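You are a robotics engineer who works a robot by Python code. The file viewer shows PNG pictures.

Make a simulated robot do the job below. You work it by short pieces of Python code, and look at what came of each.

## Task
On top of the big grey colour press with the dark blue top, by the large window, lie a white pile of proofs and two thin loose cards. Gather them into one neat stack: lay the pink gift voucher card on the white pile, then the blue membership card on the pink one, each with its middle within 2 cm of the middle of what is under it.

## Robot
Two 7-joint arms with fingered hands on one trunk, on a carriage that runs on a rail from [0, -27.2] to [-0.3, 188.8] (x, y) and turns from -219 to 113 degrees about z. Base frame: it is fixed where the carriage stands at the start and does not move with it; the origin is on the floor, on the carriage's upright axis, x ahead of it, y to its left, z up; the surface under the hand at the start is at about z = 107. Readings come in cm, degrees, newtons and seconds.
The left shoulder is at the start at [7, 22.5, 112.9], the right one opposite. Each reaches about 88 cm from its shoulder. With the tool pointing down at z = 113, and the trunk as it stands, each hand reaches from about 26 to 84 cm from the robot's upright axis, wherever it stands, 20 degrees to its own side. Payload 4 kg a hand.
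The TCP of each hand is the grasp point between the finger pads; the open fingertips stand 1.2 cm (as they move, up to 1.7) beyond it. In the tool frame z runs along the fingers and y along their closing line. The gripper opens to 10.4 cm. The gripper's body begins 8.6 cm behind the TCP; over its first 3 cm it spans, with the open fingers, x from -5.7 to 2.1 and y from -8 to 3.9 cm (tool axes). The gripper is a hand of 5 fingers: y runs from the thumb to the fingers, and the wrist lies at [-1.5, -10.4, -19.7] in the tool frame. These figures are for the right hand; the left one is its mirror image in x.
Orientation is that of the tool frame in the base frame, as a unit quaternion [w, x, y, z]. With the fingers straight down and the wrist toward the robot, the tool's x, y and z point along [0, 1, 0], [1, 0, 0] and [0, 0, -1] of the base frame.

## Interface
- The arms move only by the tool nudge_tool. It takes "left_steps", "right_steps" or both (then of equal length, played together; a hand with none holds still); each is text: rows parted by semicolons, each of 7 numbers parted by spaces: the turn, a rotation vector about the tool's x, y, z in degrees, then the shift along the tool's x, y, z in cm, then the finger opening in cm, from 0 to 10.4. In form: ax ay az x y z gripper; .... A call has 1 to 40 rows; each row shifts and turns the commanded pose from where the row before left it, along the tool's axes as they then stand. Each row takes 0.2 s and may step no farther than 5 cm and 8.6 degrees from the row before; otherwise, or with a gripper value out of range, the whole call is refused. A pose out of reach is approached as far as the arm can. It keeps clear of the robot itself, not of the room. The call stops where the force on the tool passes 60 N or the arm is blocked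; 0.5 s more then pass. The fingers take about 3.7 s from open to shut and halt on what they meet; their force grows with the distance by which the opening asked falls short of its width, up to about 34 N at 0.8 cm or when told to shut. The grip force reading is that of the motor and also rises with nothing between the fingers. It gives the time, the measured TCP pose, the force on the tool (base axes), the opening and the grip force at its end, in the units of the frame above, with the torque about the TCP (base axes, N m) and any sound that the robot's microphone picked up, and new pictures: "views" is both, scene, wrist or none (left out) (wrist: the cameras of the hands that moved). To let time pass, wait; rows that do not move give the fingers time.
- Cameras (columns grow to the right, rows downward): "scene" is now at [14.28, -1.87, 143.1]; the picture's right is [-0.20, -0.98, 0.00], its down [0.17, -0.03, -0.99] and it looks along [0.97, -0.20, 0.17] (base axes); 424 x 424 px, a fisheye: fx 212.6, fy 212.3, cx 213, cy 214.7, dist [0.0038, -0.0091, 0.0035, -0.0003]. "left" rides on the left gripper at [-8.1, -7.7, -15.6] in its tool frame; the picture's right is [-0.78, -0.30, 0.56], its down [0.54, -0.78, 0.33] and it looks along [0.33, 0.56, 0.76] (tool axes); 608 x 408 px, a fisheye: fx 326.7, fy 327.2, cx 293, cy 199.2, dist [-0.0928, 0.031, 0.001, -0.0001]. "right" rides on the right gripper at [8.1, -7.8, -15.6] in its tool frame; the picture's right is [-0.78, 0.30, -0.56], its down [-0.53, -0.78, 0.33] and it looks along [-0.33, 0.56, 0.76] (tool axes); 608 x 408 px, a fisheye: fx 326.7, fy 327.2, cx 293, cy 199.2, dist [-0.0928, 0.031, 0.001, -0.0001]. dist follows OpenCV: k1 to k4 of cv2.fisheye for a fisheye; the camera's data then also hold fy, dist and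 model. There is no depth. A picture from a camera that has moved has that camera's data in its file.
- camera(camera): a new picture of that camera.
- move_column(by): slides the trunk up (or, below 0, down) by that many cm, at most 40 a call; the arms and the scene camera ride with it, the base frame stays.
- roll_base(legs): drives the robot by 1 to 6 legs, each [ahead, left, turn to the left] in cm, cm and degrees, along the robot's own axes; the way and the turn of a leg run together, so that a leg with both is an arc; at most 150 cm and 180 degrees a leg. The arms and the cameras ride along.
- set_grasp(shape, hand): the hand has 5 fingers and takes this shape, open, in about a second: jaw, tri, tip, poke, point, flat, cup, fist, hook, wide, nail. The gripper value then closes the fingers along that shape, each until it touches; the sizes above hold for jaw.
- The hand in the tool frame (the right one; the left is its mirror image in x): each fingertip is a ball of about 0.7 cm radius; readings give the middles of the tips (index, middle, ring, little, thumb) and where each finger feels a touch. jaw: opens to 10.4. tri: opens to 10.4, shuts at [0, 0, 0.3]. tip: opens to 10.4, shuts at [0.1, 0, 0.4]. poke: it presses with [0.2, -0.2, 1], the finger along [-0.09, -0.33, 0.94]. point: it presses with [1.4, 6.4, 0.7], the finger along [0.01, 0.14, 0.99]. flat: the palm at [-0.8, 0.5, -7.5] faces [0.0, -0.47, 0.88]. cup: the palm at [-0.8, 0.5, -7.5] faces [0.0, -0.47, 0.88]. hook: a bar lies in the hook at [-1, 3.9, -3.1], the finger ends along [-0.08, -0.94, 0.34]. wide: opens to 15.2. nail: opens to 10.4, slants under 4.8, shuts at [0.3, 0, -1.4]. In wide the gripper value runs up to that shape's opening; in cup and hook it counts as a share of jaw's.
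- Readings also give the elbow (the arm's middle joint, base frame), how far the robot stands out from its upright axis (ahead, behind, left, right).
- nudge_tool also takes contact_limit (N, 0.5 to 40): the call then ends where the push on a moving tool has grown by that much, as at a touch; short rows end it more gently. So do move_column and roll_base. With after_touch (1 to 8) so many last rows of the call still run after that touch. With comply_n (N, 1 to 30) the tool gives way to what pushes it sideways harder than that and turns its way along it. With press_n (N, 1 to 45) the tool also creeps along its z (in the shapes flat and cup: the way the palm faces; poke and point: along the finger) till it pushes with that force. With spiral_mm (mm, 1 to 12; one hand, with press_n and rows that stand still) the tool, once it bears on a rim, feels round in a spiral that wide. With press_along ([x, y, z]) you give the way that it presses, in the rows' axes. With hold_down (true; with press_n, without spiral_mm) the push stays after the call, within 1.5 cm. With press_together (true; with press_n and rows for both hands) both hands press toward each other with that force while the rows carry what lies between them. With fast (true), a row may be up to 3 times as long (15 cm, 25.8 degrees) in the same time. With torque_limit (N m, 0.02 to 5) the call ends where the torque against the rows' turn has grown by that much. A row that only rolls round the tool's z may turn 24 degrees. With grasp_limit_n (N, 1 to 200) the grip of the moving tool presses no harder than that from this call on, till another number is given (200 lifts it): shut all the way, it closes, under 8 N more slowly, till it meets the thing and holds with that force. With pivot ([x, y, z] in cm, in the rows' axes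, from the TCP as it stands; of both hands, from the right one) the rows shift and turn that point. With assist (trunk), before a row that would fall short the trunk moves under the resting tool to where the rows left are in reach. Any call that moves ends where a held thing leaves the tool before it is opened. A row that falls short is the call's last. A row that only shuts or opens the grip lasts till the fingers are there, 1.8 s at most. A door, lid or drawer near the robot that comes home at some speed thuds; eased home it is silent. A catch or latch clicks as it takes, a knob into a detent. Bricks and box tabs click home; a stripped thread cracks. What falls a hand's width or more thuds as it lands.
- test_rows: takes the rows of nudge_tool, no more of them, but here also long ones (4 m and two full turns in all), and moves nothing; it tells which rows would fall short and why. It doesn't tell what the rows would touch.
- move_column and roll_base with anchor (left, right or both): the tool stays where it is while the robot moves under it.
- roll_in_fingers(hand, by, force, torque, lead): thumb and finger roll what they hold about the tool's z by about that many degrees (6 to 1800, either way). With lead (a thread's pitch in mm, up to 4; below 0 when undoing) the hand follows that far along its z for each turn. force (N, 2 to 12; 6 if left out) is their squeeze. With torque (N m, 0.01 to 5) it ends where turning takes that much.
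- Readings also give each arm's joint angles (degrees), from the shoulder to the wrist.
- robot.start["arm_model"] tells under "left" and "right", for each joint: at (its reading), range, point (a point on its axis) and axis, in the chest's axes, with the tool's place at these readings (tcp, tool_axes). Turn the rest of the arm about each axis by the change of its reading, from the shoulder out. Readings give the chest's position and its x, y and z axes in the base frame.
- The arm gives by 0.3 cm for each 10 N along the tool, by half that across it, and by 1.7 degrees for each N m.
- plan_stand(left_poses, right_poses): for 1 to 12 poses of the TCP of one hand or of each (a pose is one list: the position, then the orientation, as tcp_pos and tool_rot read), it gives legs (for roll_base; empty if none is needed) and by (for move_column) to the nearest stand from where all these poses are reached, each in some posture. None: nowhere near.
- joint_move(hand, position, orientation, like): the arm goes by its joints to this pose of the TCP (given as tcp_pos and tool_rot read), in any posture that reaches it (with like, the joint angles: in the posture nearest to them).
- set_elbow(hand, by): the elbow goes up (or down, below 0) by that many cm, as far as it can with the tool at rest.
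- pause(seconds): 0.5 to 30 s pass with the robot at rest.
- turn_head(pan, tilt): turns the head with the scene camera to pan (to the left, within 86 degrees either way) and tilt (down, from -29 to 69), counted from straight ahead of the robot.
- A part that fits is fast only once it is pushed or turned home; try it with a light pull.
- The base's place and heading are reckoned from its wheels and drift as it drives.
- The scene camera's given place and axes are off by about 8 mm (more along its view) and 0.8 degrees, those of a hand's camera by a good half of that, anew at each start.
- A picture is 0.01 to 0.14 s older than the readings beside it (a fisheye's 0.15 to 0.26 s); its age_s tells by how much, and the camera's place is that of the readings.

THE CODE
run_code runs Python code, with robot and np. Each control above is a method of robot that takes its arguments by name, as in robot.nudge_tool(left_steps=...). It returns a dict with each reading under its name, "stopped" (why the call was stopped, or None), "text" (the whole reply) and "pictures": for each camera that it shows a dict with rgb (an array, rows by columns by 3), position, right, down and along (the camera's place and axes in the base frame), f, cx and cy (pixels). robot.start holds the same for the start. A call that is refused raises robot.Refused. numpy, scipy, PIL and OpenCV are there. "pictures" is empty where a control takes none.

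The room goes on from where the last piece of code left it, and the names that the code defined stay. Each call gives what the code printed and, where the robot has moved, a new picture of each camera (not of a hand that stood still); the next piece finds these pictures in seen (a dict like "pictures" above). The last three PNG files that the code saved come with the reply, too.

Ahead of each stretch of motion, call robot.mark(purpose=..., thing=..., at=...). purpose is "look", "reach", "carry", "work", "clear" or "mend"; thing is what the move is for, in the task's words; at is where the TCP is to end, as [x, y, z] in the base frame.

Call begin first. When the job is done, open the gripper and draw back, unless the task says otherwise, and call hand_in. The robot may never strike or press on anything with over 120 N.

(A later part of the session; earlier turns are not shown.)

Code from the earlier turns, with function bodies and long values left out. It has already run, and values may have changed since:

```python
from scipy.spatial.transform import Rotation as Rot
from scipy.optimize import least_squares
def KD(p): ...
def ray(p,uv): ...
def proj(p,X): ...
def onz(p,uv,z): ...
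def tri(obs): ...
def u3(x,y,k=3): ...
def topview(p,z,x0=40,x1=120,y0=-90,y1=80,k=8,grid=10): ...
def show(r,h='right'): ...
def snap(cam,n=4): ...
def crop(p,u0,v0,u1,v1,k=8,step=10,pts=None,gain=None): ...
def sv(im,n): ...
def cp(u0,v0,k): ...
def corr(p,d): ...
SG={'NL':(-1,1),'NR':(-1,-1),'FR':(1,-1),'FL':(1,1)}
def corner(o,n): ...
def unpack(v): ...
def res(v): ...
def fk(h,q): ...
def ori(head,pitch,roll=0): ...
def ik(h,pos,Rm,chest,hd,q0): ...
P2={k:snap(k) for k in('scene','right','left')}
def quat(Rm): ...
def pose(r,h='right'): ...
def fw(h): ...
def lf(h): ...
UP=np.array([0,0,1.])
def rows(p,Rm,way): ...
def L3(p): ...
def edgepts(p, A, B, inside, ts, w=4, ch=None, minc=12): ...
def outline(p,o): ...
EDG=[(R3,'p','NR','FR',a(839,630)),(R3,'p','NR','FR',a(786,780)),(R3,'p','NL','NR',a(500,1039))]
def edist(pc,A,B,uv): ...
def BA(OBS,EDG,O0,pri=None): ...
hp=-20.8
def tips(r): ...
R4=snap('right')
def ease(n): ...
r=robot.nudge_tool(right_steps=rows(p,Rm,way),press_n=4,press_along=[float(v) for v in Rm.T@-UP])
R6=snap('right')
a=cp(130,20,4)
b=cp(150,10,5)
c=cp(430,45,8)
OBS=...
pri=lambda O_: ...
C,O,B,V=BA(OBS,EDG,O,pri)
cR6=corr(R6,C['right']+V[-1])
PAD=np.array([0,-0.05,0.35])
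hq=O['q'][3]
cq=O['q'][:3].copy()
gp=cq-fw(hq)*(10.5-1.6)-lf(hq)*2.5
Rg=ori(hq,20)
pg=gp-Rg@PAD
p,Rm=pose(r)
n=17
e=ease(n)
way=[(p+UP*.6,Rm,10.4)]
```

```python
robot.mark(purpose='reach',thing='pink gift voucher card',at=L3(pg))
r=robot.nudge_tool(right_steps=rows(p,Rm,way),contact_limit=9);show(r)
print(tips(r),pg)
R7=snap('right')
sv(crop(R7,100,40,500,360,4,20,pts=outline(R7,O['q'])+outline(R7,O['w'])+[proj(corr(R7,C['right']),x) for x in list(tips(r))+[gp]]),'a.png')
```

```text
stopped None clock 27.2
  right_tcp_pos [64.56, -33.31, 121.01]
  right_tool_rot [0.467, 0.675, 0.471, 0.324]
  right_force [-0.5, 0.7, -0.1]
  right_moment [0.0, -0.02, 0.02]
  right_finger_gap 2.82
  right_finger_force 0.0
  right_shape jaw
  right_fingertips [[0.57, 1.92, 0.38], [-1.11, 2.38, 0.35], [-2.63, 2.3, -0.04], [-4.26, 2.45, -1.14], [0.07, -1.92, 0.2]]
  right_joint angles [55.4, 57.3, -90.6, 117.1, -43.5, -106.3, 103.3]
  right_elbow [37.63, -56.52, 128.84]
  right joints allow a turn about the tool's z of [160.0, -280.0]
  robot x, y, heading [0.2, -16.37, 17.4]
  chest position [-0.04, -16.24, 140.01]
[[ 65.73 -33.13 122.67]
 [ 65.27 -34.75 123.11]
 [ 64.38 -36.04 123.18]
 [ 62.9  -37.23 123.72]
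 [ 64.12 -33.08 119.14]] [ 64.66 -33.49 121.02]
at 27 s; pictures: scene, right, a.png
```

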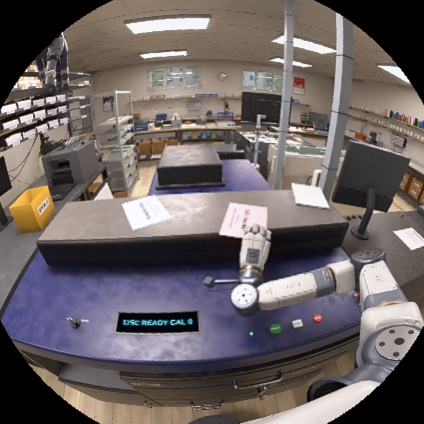

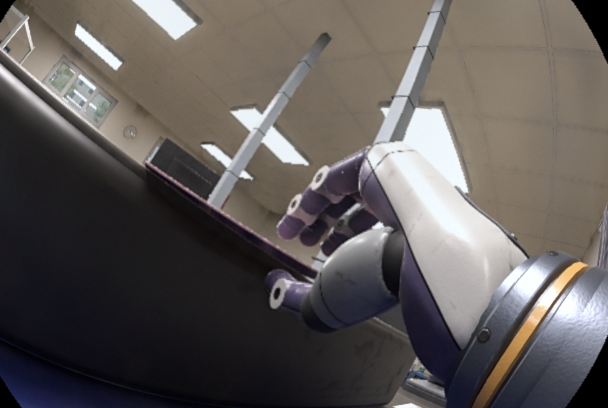

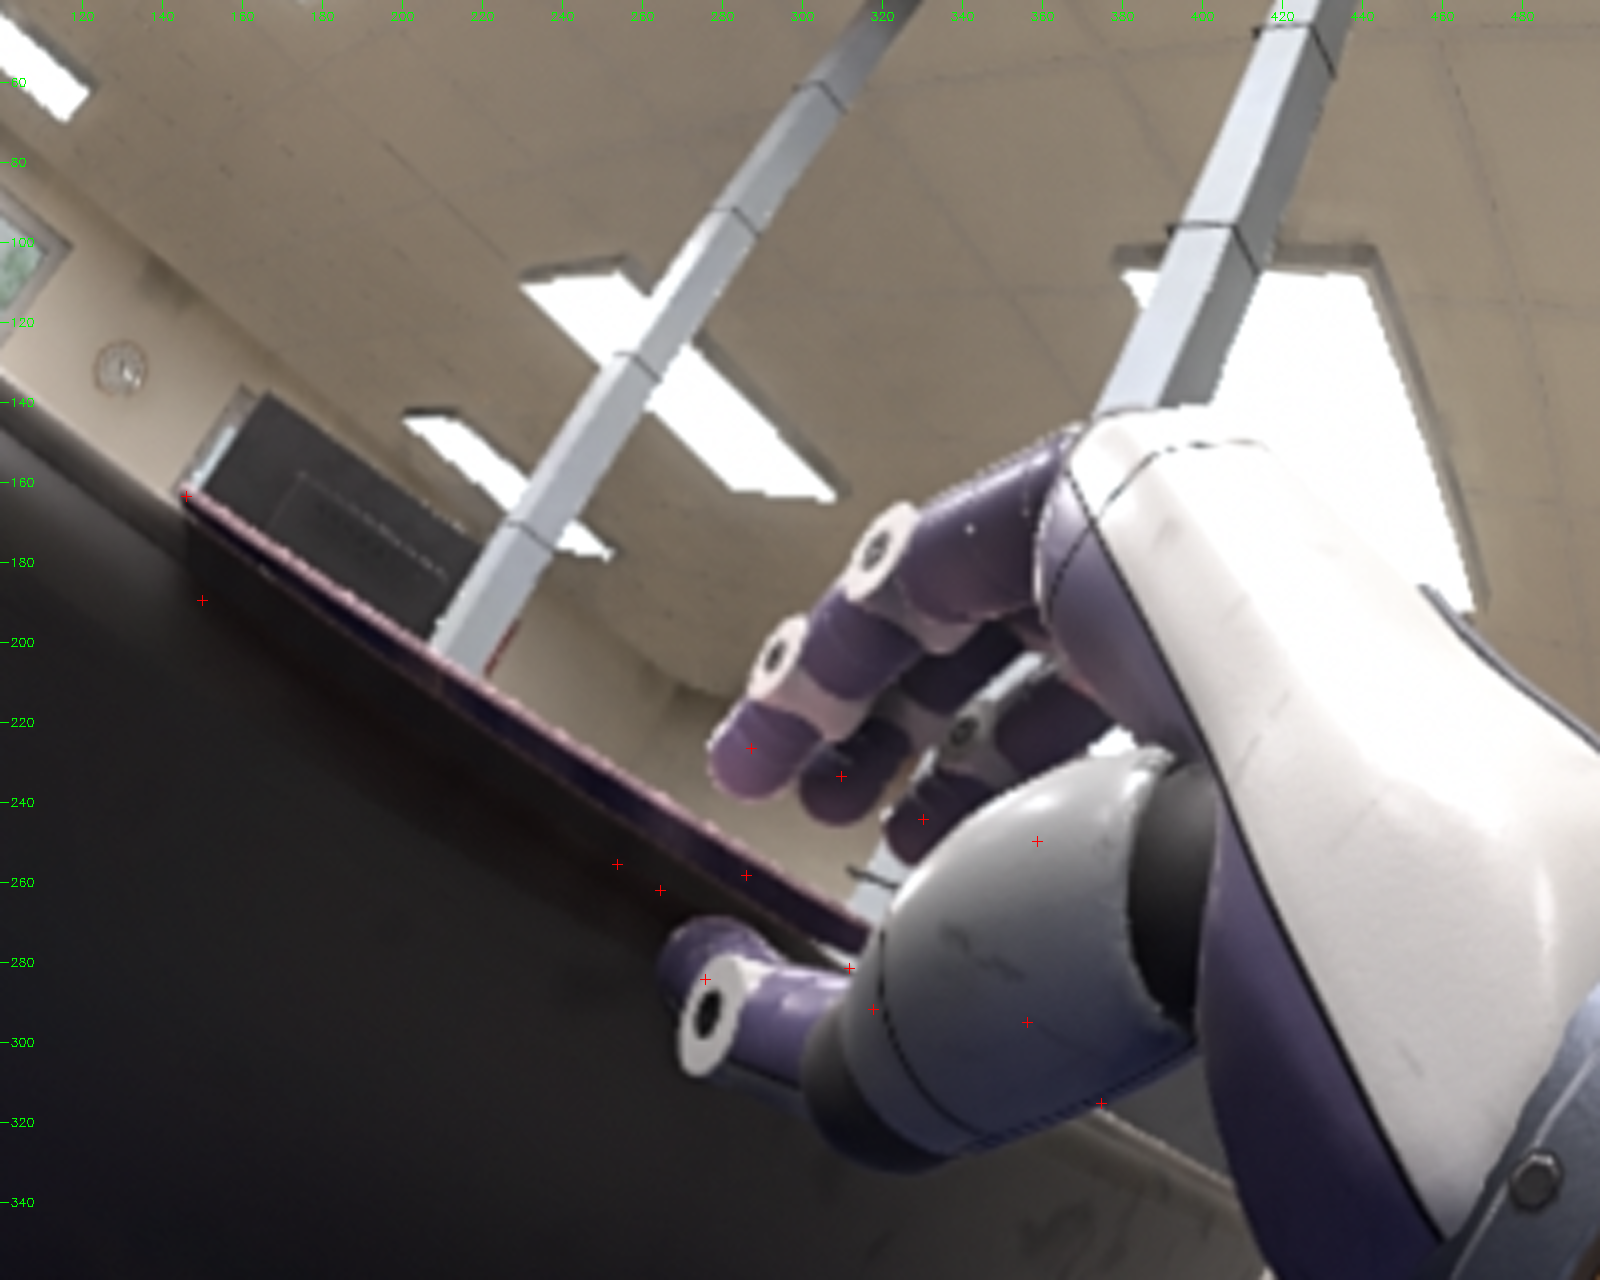

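```python
p,Rm=pose(r)
way=[(p+UP*.1+fw(hq)*.1,Rm,2.0),(p+UP*.2+fw(hq)*.2,Rm,0),(p+UP*.2+fw(hq)*.2,Rm,0)]+[(p+UP*.2+fw(hq)*.2,Rm,0)]*5
robot.mark(purpose='reach',thing='pink gift voucher card',at=L3(way[-1][0]))
r=robot.nudge_tool(right_steps=rows(p,Rm,way),grasp_limit_n=8);show(r)
print(tips(r))
R8=snap('right')
sv(crop(R8,100,40,500,360,4,20,pts=outline(R8,O['q'])+[proj(corr(R8,C['right']),x) for x in list(tips(r))+[gp]]),'a.png')
S8=snap('scene');sv(crop(S8,190,170,350,330,7,20,pts=outline(S8,O['q'])+outline(S8,O['w'])),'b.png')
```

```text
stopped None clock 29.4
  right_tcp_pos [64.83, -33.58, 121.09]
  right_tool_rot [0.468, 0.673, 0.471, 0.326]
  right_force [-0.1, 0.1, 3.4]
  right_mean force [-0.14, 0.16, 1.75]
  right_moment [-0.08, -0.08, 0.01]
  right_finger_gap 0.0
  right_finger_force 7.8
  right_shape jaw
  right_fingertips [[0.68, 0.39, 0.59], [-1.03, 0.6, 0.36], [-2.83, 0.32, 0.16], [-4.17, 0.22, -1.13], [-0.03, -0.87, 0.26]]
  right_touch [[0.69, -0.02, 0.61], [-1.03, 0.03, 0.48], [-2.8, -0.13, 0.25], None, [-0.02, -0.61, -0.56]]
  right_joint angles [55.6, 57.4, -90.5, 116.9, -43.6, -106.0, 103.3]
  right_elbow [37.33, -56.93, 128.39]
  right joints allow a turn about the tool's z of [160.0, -290.0]
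  robot x, y, heading [0.2, -16.37, 17.4]
  chest position [-0.08, -16.22, 140.01]
[[ 65.71 -33.18 121.25]
 [ 64.99 -34.73 121.53]
 [ 64.1  -36.33 121.34]
 [ 62.47 -37.16 121.7 ]
 [ 64.76 -33.59 120.18]]
at 29 s; pictures: scene, right, a.png, b.png
```

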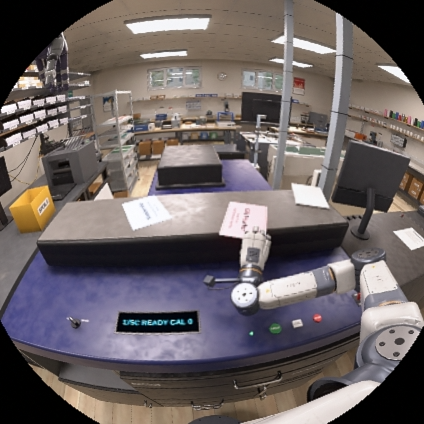

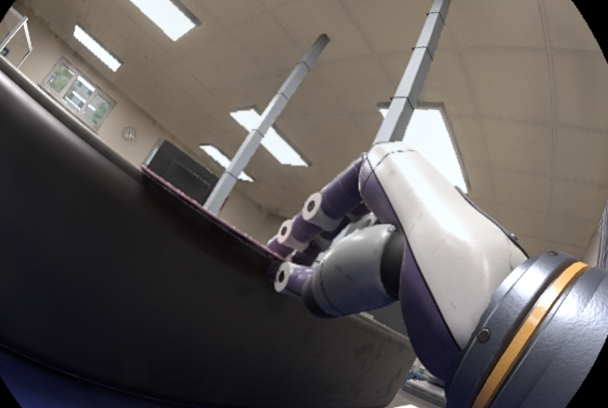

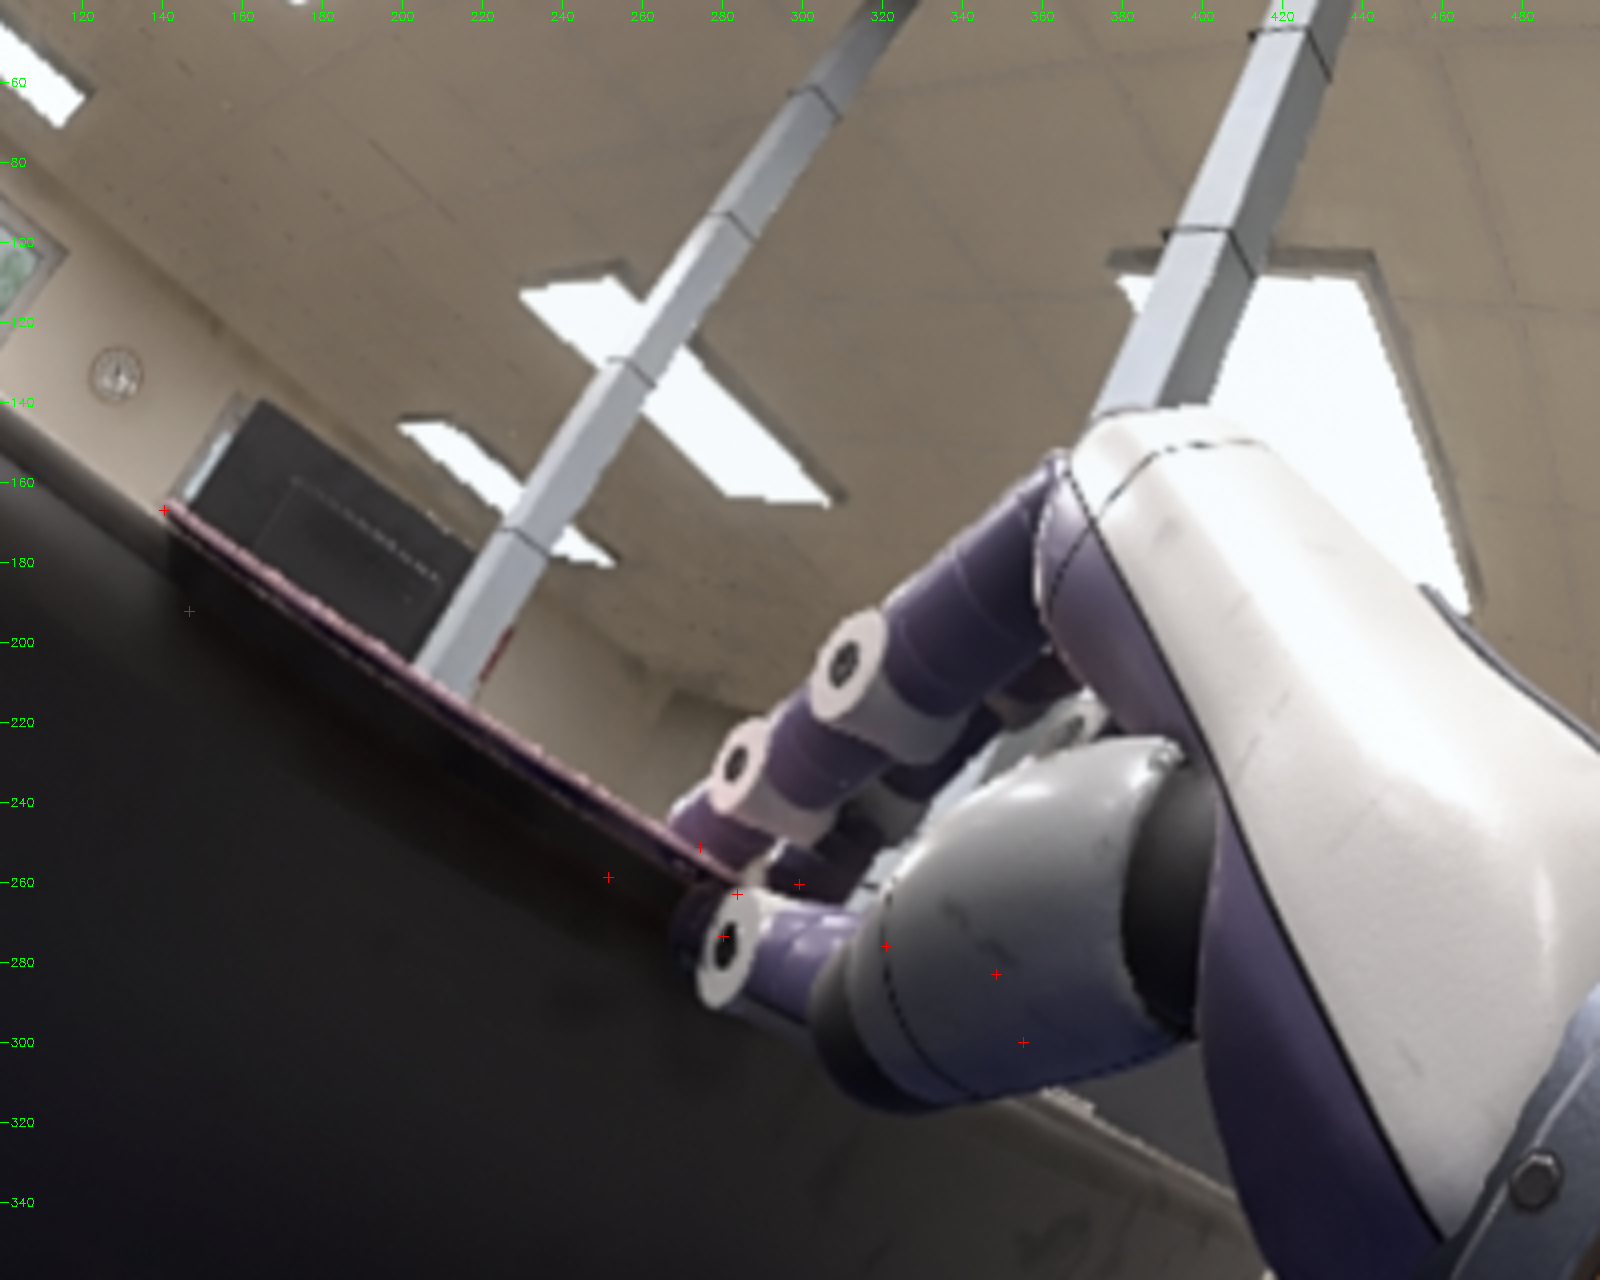

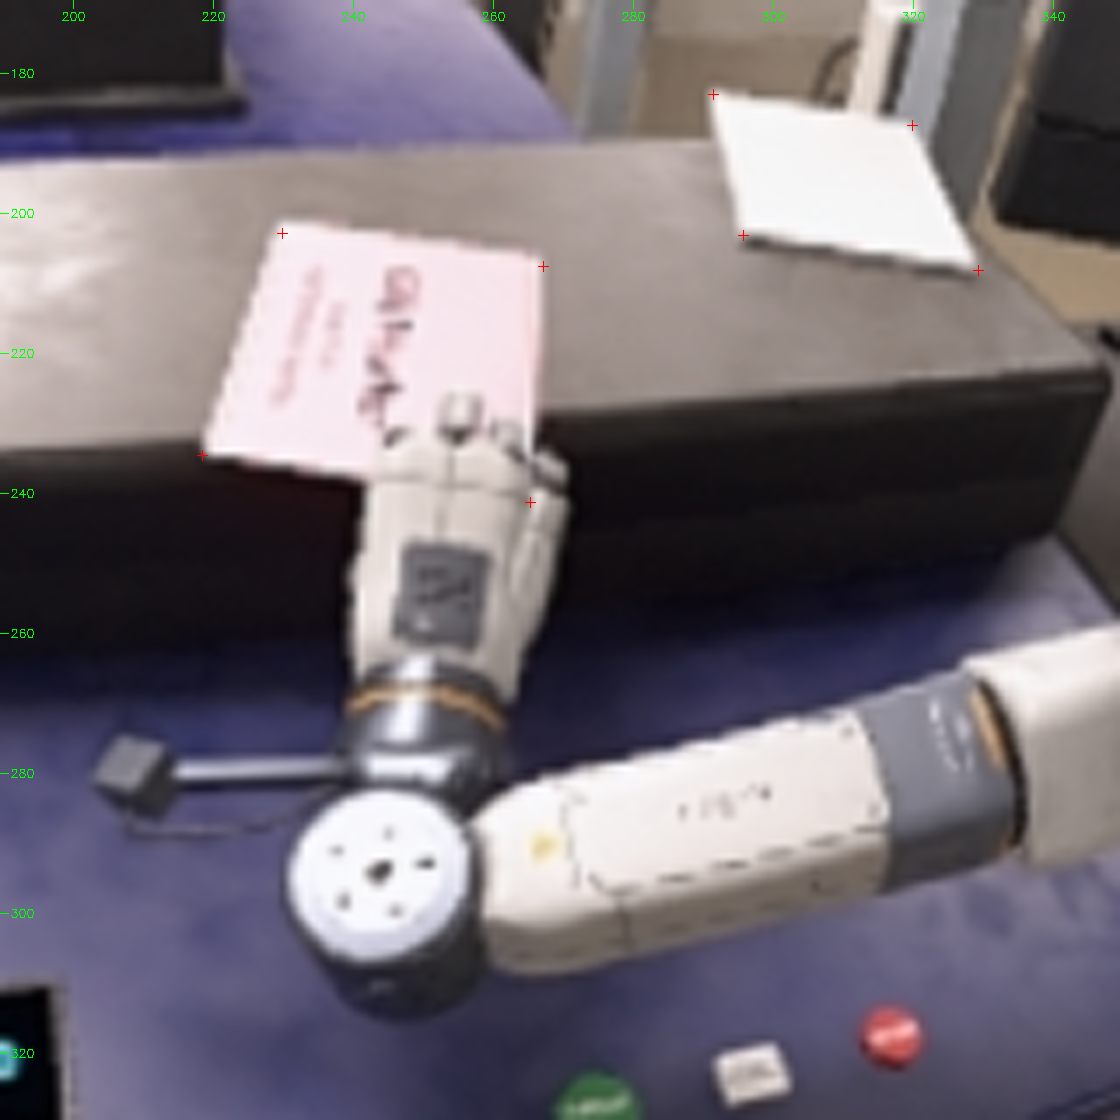

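```python
p,Rm=pose(r)
way=[(p+UP*12*t+fw(hq)*4*t*t,Rm,0) for t in ease(12)]
robot.mark(purpose='carry',thing='pink gift voucher card',at=L3(way[-1][0]))
r=robot.nudge_tool(right_steps=rows(p,Rm,way));show(r)
R9=snap('right');S9=snap('scene')
sv(crop(R9,100,100,500,400,4,20),'a.png');sv(crop(S9,190,150,350,310,7,20),'b.png')
```

```text
stopped None clock 32.3
  right_tcp_pos [68.58, -34.84, 132.97]
  right_tool_rot [0.469, 0.673, 0.47, 0.327]
  right_force [0.2, 0.4, -0.1]
  right_moment [-0.03, -0.01, -0.03]
  right_finger_gap 0.0
  right_finger_force 8.2
  right_shape jaw
  right_fingertips [[0.76, 0.48, 0.44], [-1.05, 0.48, 0.32], [-2.73, 0.06, -0.01], [-4.17, 0.22, -1.13], [0.08, -0.91, 0.26]]
  right_touch [[0.64, -0.09, 0.31], None, [-2.69, -0.41, -0.17], [-4.18, -0.37, -1.28], [-0.04, -0.21, 0.33]]
  right_joint angles [67.8, 63.2, -82.5, 121.2, -31.0, -97.2, 93.5]
  right_elbow [37.75, -58.83, 133.74]
  right joints allow a turn about the tool's z of [180.0, -300.0]
  robot x, y, heading [0.2, -16.37, 17.4]
  chest position [-0.03, -16.24, 140.0]
at 32 s; pictures: scene, right, a.png, b.png
```

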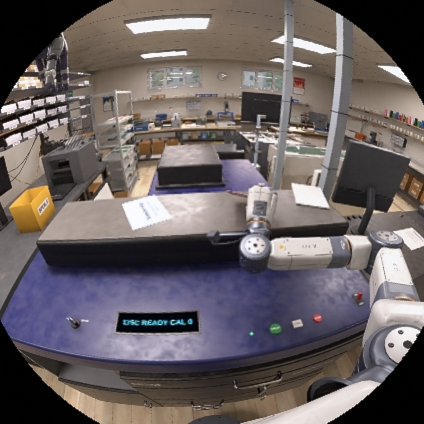

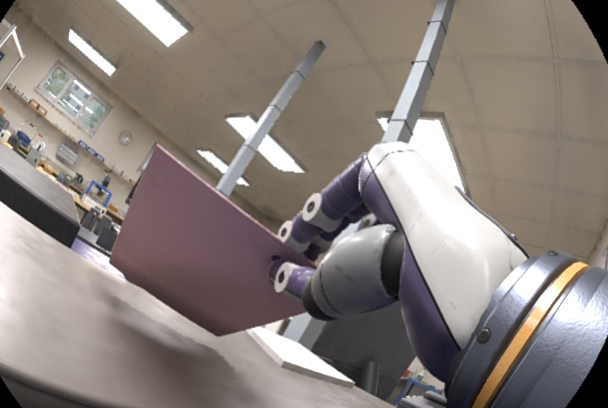

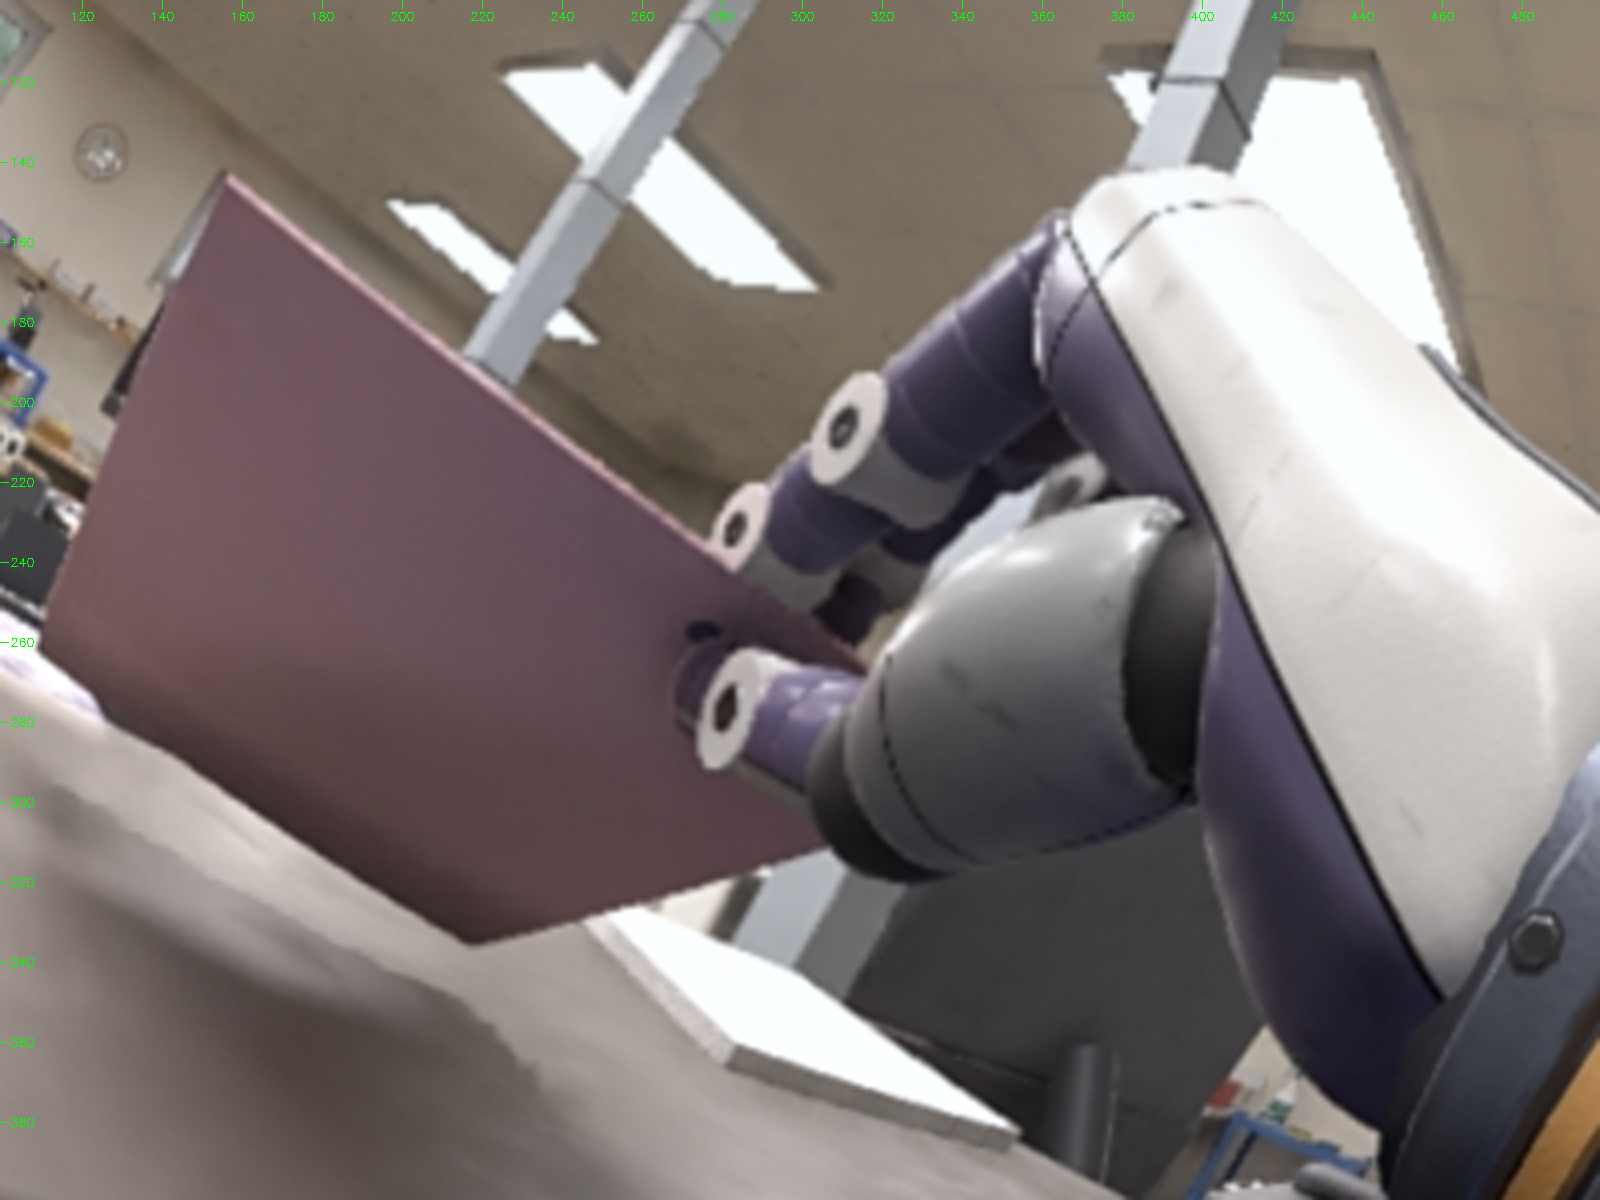

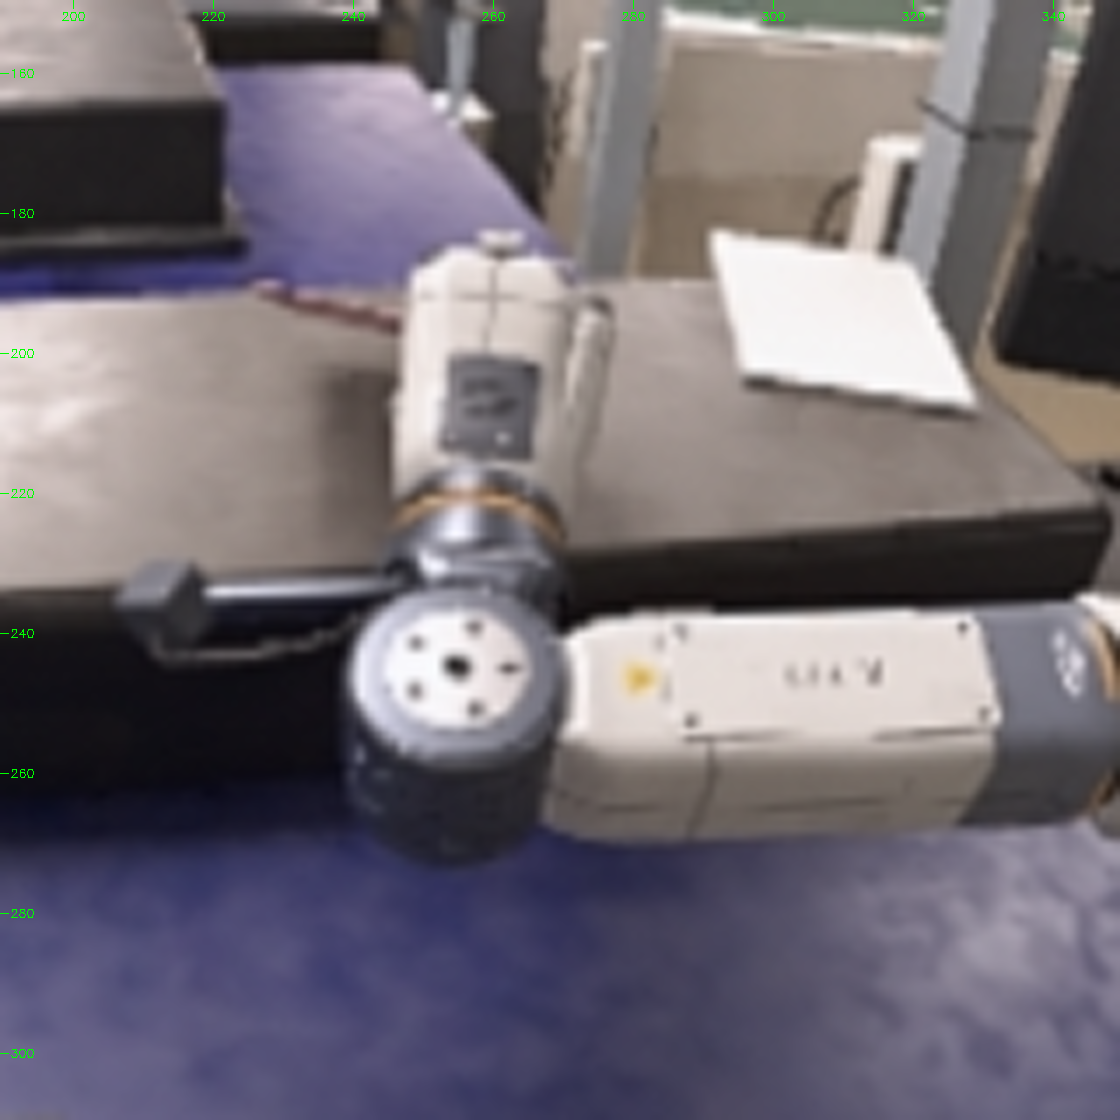

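```python
CL={k:np.array([v[0]*10.5,v[1]*7.4,0]) for k,v in SG.items()}
def cardR(h,pt,ro): return Rot.from_euler('ZYX',[h,pt,ro],degrees=True).as_matrix()
def fitcard(obs,edg,x0,extra=None):
    def f(v):
        Rk=cardR(*v[3:]);out=[]
        for pp,n,uv in obs: out+=list((proj(corr(pp,C[pp['cam']]),v[:3]+Rk@CL[n])-uv)/.7)
        for pp,n1,n2,uv in edg: out.append(edist(corr(pp,C[pp['cam']]),v[:3]+Rk@CL[n1],v[:3]+Rk@CL[n2],uv)/.7)
        if extra: out+=extra(v,Rk)
        return np.array(out)
    so=least_squares(f,x0);print('res',so.fun);return so.x
a=cp(100,100,4);b=cp(190,150,7)
p,Rm=pose(r)
v=fitcard([(R9,'NL',a(226,176)),(R9,'FL',a(37,644)),(R9,'FR',a(472,946)),(S9,'NL',b(250,285))],
 [(R9,'NL','NR',a(720,560)),(R9,'FR','NR',a(820,850))],[77,-36,129,-20,25,0],
 lambda v,Rk:[(p+Rm@[-.04,-.2,.33]-v[:3])@Rk[:,2]/.15])
print(v);Rk=cardR(*v[3:])
for n in CL: print(n,v[:3]+Rk@CL[n],Rm.T@(v[:3]+Rk@CL[n]-p))
for t in r['right_touch']:
    if t: print('touch in card',Rk.T@(p+Rm@np.array(t)-v[:3]))
# thumb geometry in tool frame
def intool(pp,rr,uv,x):
    p_,R_=pose(rr);o,d=ray(corr(pp,C['right']),uv);o=R_.T@(o-p_);d=R_.T@d;return o+d*(x-o[0])/d[0]
for x in(0.5,1,1.5,2): print(x,'IP',intool(R9,r,a(725,706),x),'IPlow',intool(R9,r,a(712,768),x),'MCP',intool(R9,r,a(900,790),x),'MCPlow',intool(R9,r,a(850,868),x))
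```

```text
res [ 0.63  0.25 -0.11  0.4   0.09 -0.47 -3.81 -1.12 -0.23 -0.14  0.12]
[ 76.95 -35.37 128.53 -20.78  29.51   5.64]
NL [ 71.35 -25.37 134.34] [ 9.84  1.06 -1.1 ]
NR [ 65.46 -38.89 133.07] [-4.88 -0.44 -1.48]
FR [ 82.54 -45.37 122.73] [-5.07 -3.81 19.25]
FL [ 88.44 -31.86 123.99] [ 9.65 -2.31 19.63]
touch in card [-8.84 -1.83  0.05]
touch in card [-9.24 -5.19  0.01]
touch in card [-10.32  -6.69   0.03]
touch in card [-8.8  -2.52  0.01]
0.5 IP [ 0.5  -1.62 -1.2 ] IPlow [ 0.5  -2.59 -1.44] MCP [ 0.5  -3.32 -5.57] MCPlow [ 0.5  -4.2  -5.11]
1 IP [ 1.   -2.02 -2.17] IPlow [ 1.   -2.93 -2.39] MCP [ 1.   -3.61 -6.25] MCPlow [ 1.   -4.43 -5.82]
1.5 IP [ 1.5  -2.42 -3.13] IPlow [ 1.5  -3.26 -3.34] MCP [ 1.5  -3.9  -6.93] MCPlow [ 1.5  -4.66 -6.53]
2 IP [ 2.   -2.81 -4.1 ] IPlow [ 2.   -3.6  -4.29] MCP [ 2.   -4.19 -7.61] MCPlow [ 2.   -4.89 -7.24]
at 32 s; pictures: none, as the robot has not moved
```

```python
W=O['w'].copy();hw=W[3]
relR=Rk.T@Rm;relp=Rk.T@(p-v[:3])
def card_on(Wc,h,phi,dz=0):
    Rk_=cardR(h,phi,0);far=Wc+fw(h)*10.5+UP*(0.05+dz)
    return far-Rk_@[10.5,0,0],Rk_
ck,Rk2=card_on(W[:3],hw,29.5,1.2)
pA=ck+Rk2@relp;RA=Rk2@relR
from scipy.spatial.transform import Slerp
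def slerp(Ra,Rb,t): return Ra@Rot.from_rotvec(Rot.from_matrix(Ra.T@Rb).as_rotvec()*t).as_matrix()
way=[(p+(pA-p)*t+UP*2.2*np.sin(np.pi*t**.7),slerp(Rm,RA,t),0) for t in ease(18)]
print(pA,robot.test_rows(right_steps=rows(p,Rm,way))['text'])
robot.mark(purpose='carry',thing='pink gift voucher card',at=L3(pA))
r=robot.nudge_tool(right_steps=rows(p,Rm,way));show(r)
R10=snap('right');S10=snap('scene')
def heldpts(pp,rr):
    p_,R_=pose(rr);Rk_=R_@relR.T;c_=p_-Rk_@relp
    return [proj(corr(pp,C[pp['cam']]),c_+Rk_@CL[n]) for n in CL]
sv(crop(R10,80,120,400,408,4,20,pts=heldpts(R10,r)+outline(R10,W)),'a.png');sv(crop(S10,260,140,380,260,8,20,pts=heldpts(S10,r)+outline(S10,W)),'b.png')
```

```text
[ 82.14 -68.42 133.1 ] every row is in reach
right fingertips at the last pose, as now bent (base frame): [[82.7, -68.0, 133.2], [82.1, -69.6, 133.5], [81.3, -71.1, 133.4], [79.8, -72.1, 134.0], [81.9, -68.4, 132.1]]
stopped None clock 36.4
  right_tcp_pos [82.0, -68.43, 133.03]
  right_tool_rot [0.481, 0.646, 0.506, 0.308]
  right_force [0.2, 0.3, -1.0]
  right_moment [0.0, 0.03, -0.02]
  right_finger_gap 0.0
  right_finger_force 8.3
  right_shape jaw
  right_fingertips [[0.66, 0.38, 0.5], [-1.05, 0.48, 0.32], [-2.69, 0.18, -0.07], [-4.28, 0.19, -1.32], [0.1, -0.83, 0.3]]
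  right_touch [[0.66, -0.07, 0.42], None, [-2.62, -0.49, -0.22], [-4.11, -0.44, -1.41], [0.03, -0.29, 0.46]]
  right_joint angles [64.1, 82.8, -77.0, 73.4, -50.3, -37.6, 134.8]
  right_elbow [28.98, -65.96, 137.46]
  right joints allow a turn about the tool's z of [300.0, -30.0]
  robot x, y, heading [0.2, -16.37, 17.4]
  chest position [-0.04, -16.24, 140.02]
at 36 s; pictures: scene, right, a.png, b.png
```

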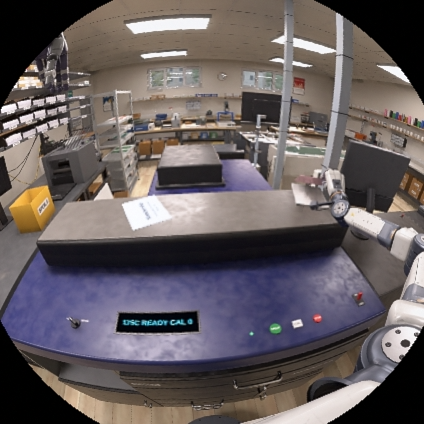

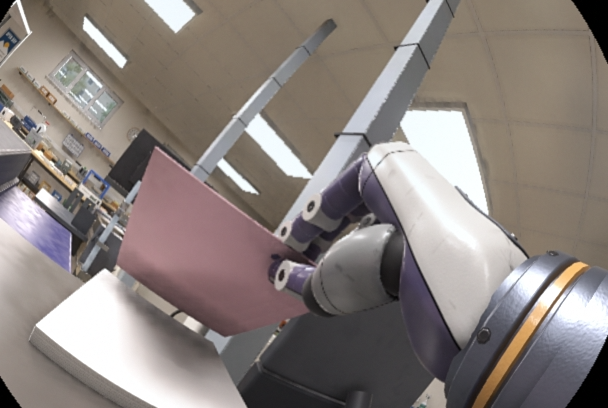

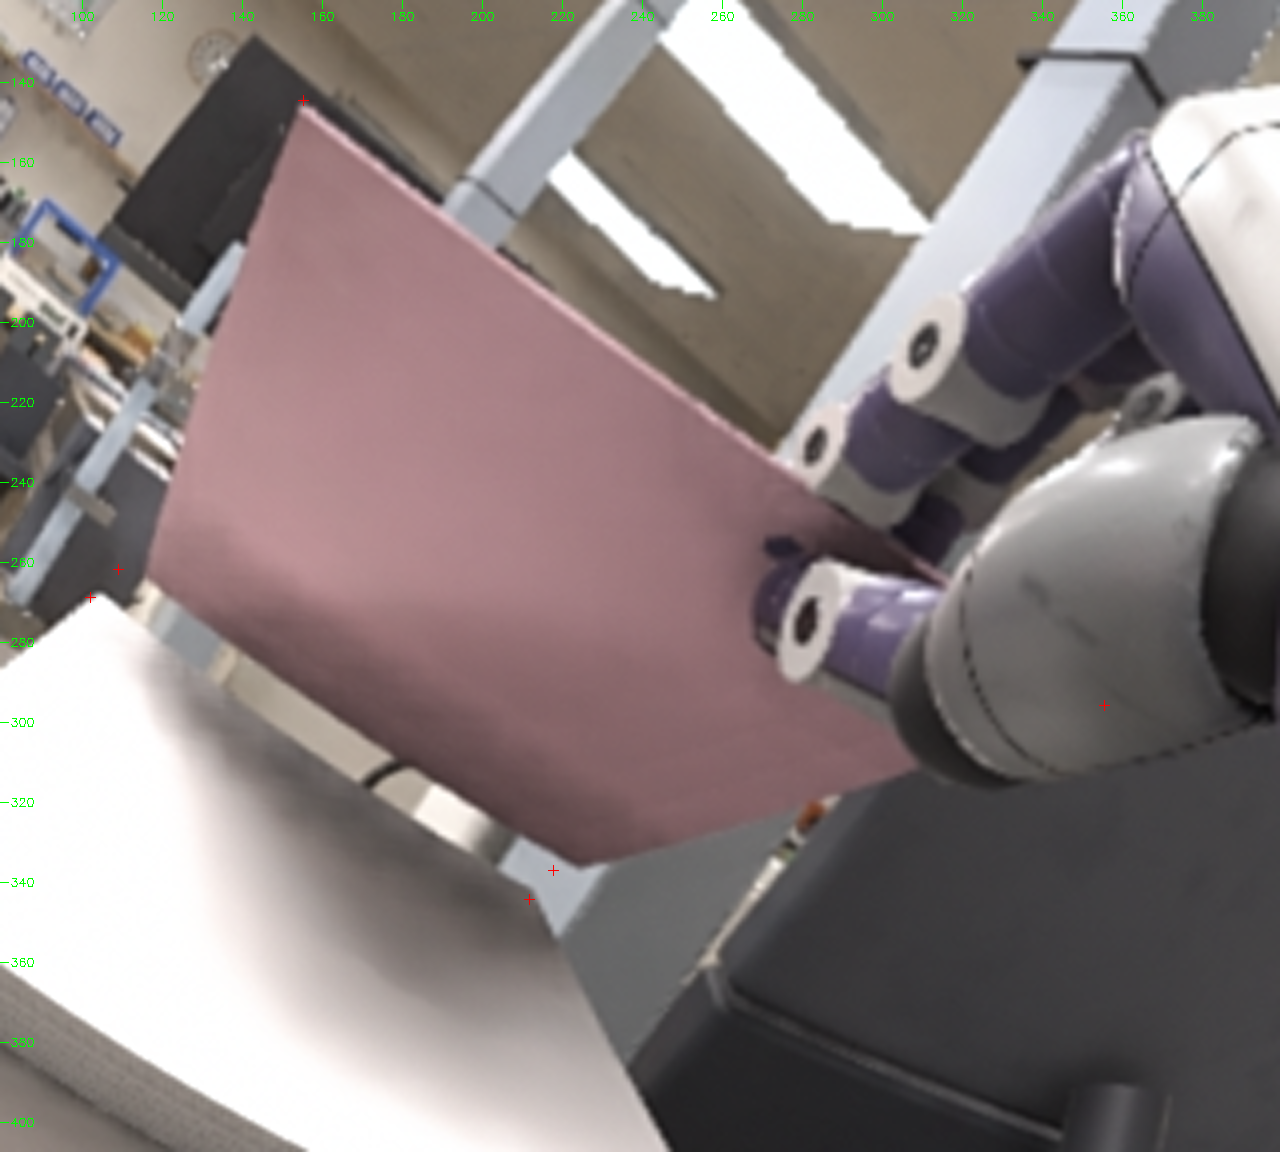

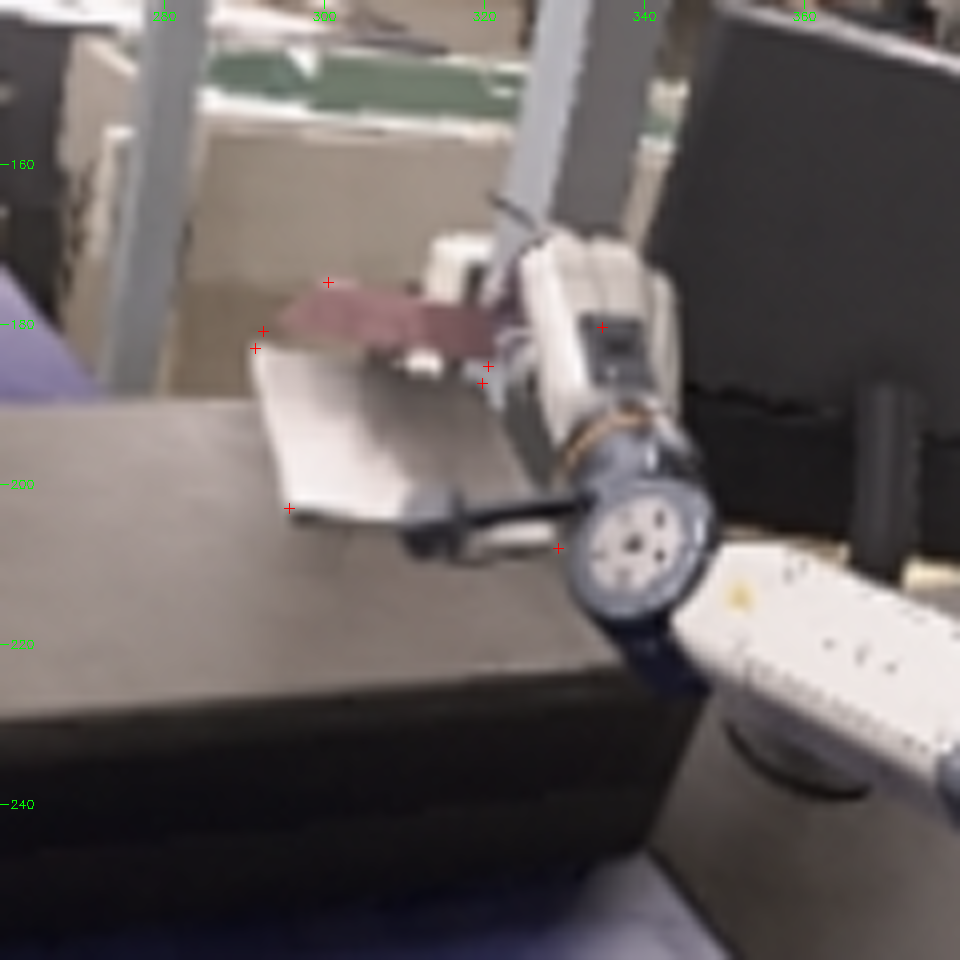

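```python
a=cp(80,120,4);b=cp(260,140,8)
p,Rm=pose(r)
v=fitcard([(R10,'NL',a(302,105)),(R10,'FL',a(145,576)),(R10,'FR',a(581,868))],
 [(R10,'NL','NR',a(780,462)),(R10,'FR','NR',a(915,771))],[90,-68,129,-20,29,0],
 lambda v,Rk:[(p+Rm@[.03,-.25,.4]-v[:3])@Rk[:,2]/.15])
print(v);Rk=cardR(*v[3:])
for n in CL: print(n,v[:3]+Rk@CL[n],corner(W,n))
for t in r['right_touch']:
    if t: print('touch in card',Rk.T@(p+Rm@np.array(t)-v[:3]))
sv(crop(R10,0,250,280,408,5,20,pts=outline(R10,W)+[proj(corr(R10,C['right']),corner(W,'NL')*t+corner(W,'NR')*(1-t)) for t in np.linspace(0,1,8)]+[proj(corr(R10,C['right']),corner(W,'FR')*t+corner(W,'NR')*(1-t)) for t in np.linspace(0,1,8)]),'a.png')
for x in(.6,.8,1.0):
    for uv,tp in(((262,335.5),(-5.82,.17)),((276.5,293.5),(-1.92,.2)),((281,276),(-.88,.27))):
        ip=intool(R10,r,uv,x);d=np.array(tp)-ip[1:];print(x,ip,np.linalg.norm(d).round(2),np.degrees(np.arctan2(d[0],d[1])).round(1))
```

```text
res [ 0.06 -0.09 -0.53 -0.25  0.58  0.2  -0.3  -0.02 -0.68]
[ 90.15 -69.27 128.62 -22.93  28.49  -1.19]
NL [ 84.47 -58.83 133.49] [ 81.98 -57.73 122.03]
NR [ 78.84 -72.51 133.76] [ 76.74 -71.76 122.03]
FR [ 95.84 -79.7  123.75] [ 96.28 -79.05 122.03]
FL [101.47 -66.02 123.48] [101.51 -65.02 122.03]
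touch in card [-8.59 -1.74  0.01]
touch in card [-9.02 -5.07 -0.15]
touch in card [-10.14  -6.62  -0.12]
touch in card [-8.49 -2.38 -0.13]
0.6 [ 0.6  -5.13 -1.77] 2.05 -19.6
0.6 [ 0.6  -2.73 -1.7 ] 2.07 23.0
0.6 [ 0.6  -1.66 -1.51] 1.95 23.5
0.8 [ 0.8  -5.2  -2.15] 2.4 -14.9
0.8 [ 0.8  -2.86 -2.09] 2.48 22.4
0.8 [ 0.8  -1.82 -1.91] 2.37 23.4
1.0 [ 1.   -5.27 -2.54] 2.76 -11.5
1.0 [ 1.   -3.   -2.48] 2.89 21.9
1.0 [ 1.   -1.98 -2.3 ] 2.8 23.2
at 36 s; pictures: a.png
```

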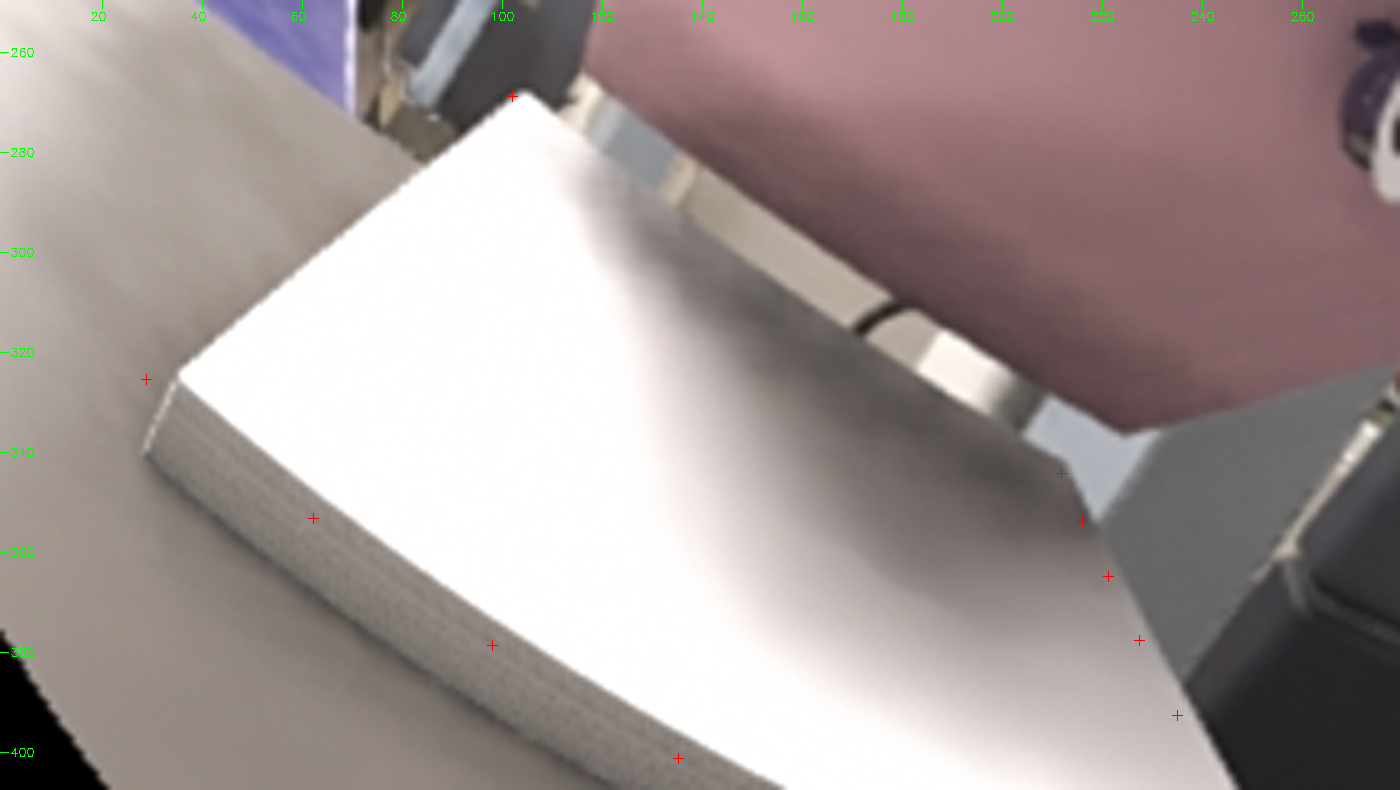

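```python
a=cp(0,250,5);b=cp(100,100,4)
OBS+=[(R9,'wNL',b(733,1044)),(R9,'wNR',b(1021,1131)),(R9,'wFR',b(798,972)),(R10,'wNL',a(179,376)),(R10,'wFL',a(523,90)),(R10,'wFR',a(1065,461))]
EDG+=[(R10,'w','NL','NR',a(775,786)),(R10,'w','FR','NR',a(1236,786))]
C,O,B,V=BA(OBS,EDG,O,pri);print(C,O,V[-3:],sep='\n')
def fitflat(obs,edg,x0,zs=.1):
    return fitcard(obs,edg,[*x0[:4],0,0],lambda v,Rk:[(v[2]-x0[2])/zs,v[4]/.3,v[5]/.3])
wl=fitflat([(o[0],o[1][1:],o[2]) for o in OBS[-3:]],[(e[0],*e[2:]) for e in EDG[-2:]],O['w']);print('local',wl)
a=cp(80,120,4)
v=fitcard([(R10,'NL',a(302,105)),(R10,'FL',a(145,576)),(R10,'FR',a(581,868))],
 [(R10,'NL','NR',a(780,462)),(R10,'FR','NR',a(915,771))],[90,-68,129,-20,29,0],
 lambda v,Rk:[(p+Rm@[.03,-.25,.4]-v[:3])@Rk[:,2]/.15]);Rk=cardR(*v[3:])
relR=Rk.T@Rm;relp=Rk.T@(p-v[:3]);print(v,relp)
```

```text
rms 0.6689987948553628 2.7610687596990524
{'scene': array([-0.41,  0.41,  0.23, -0.65, -0.43, -0.73]), 'right': array([ 0.26, -0.1 , -0.45, -0.25,  0.42, -0.1 ]), 'left': array([-0.1 ,  0.42, -0.47, -0.06,  0.39,  0.27])}
{'b': array([ 84.27,   2.36, 120.94,  24.87,  21.1 ,  14.87]), 'p': array([ 85.58, -38.74, 120.94, -20.84,  21.11,  14.92]), 'w': array([ 89.19, -68.57, 122.08, -20.29,  20.91,  15.02]), 'q': array([ 74.16, -34.37, 120.94, -20.38,  21.07,  14.84])}
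[[-0.02  0.05  0.01 -0.1  -0.09  0.06]
 [ 0.01 -0.01  0.03 -0.05 -0.01  0.06]
 [-0.07  0.01 -0.08 -0.14 -0.02 -0.01]]
res [-0.35  0.64  0.6   0.3  -0.3   0.08  0.57 -0.96  1.98  0.41 -0.07]
local [ 89.1  -68.54 122.28 -20.27   0.12  -0.02]
res [ 0.1  -0.08 -0.48 -0.23  0.55  0.22 -0.29  0.1  -0.38]
[ 90.03 -69.23 128.62 -23.07  28.6   -1.21] [-8.87 -2.42  0.13]
at 36 s; pictures: none, as the robot has not moved
```

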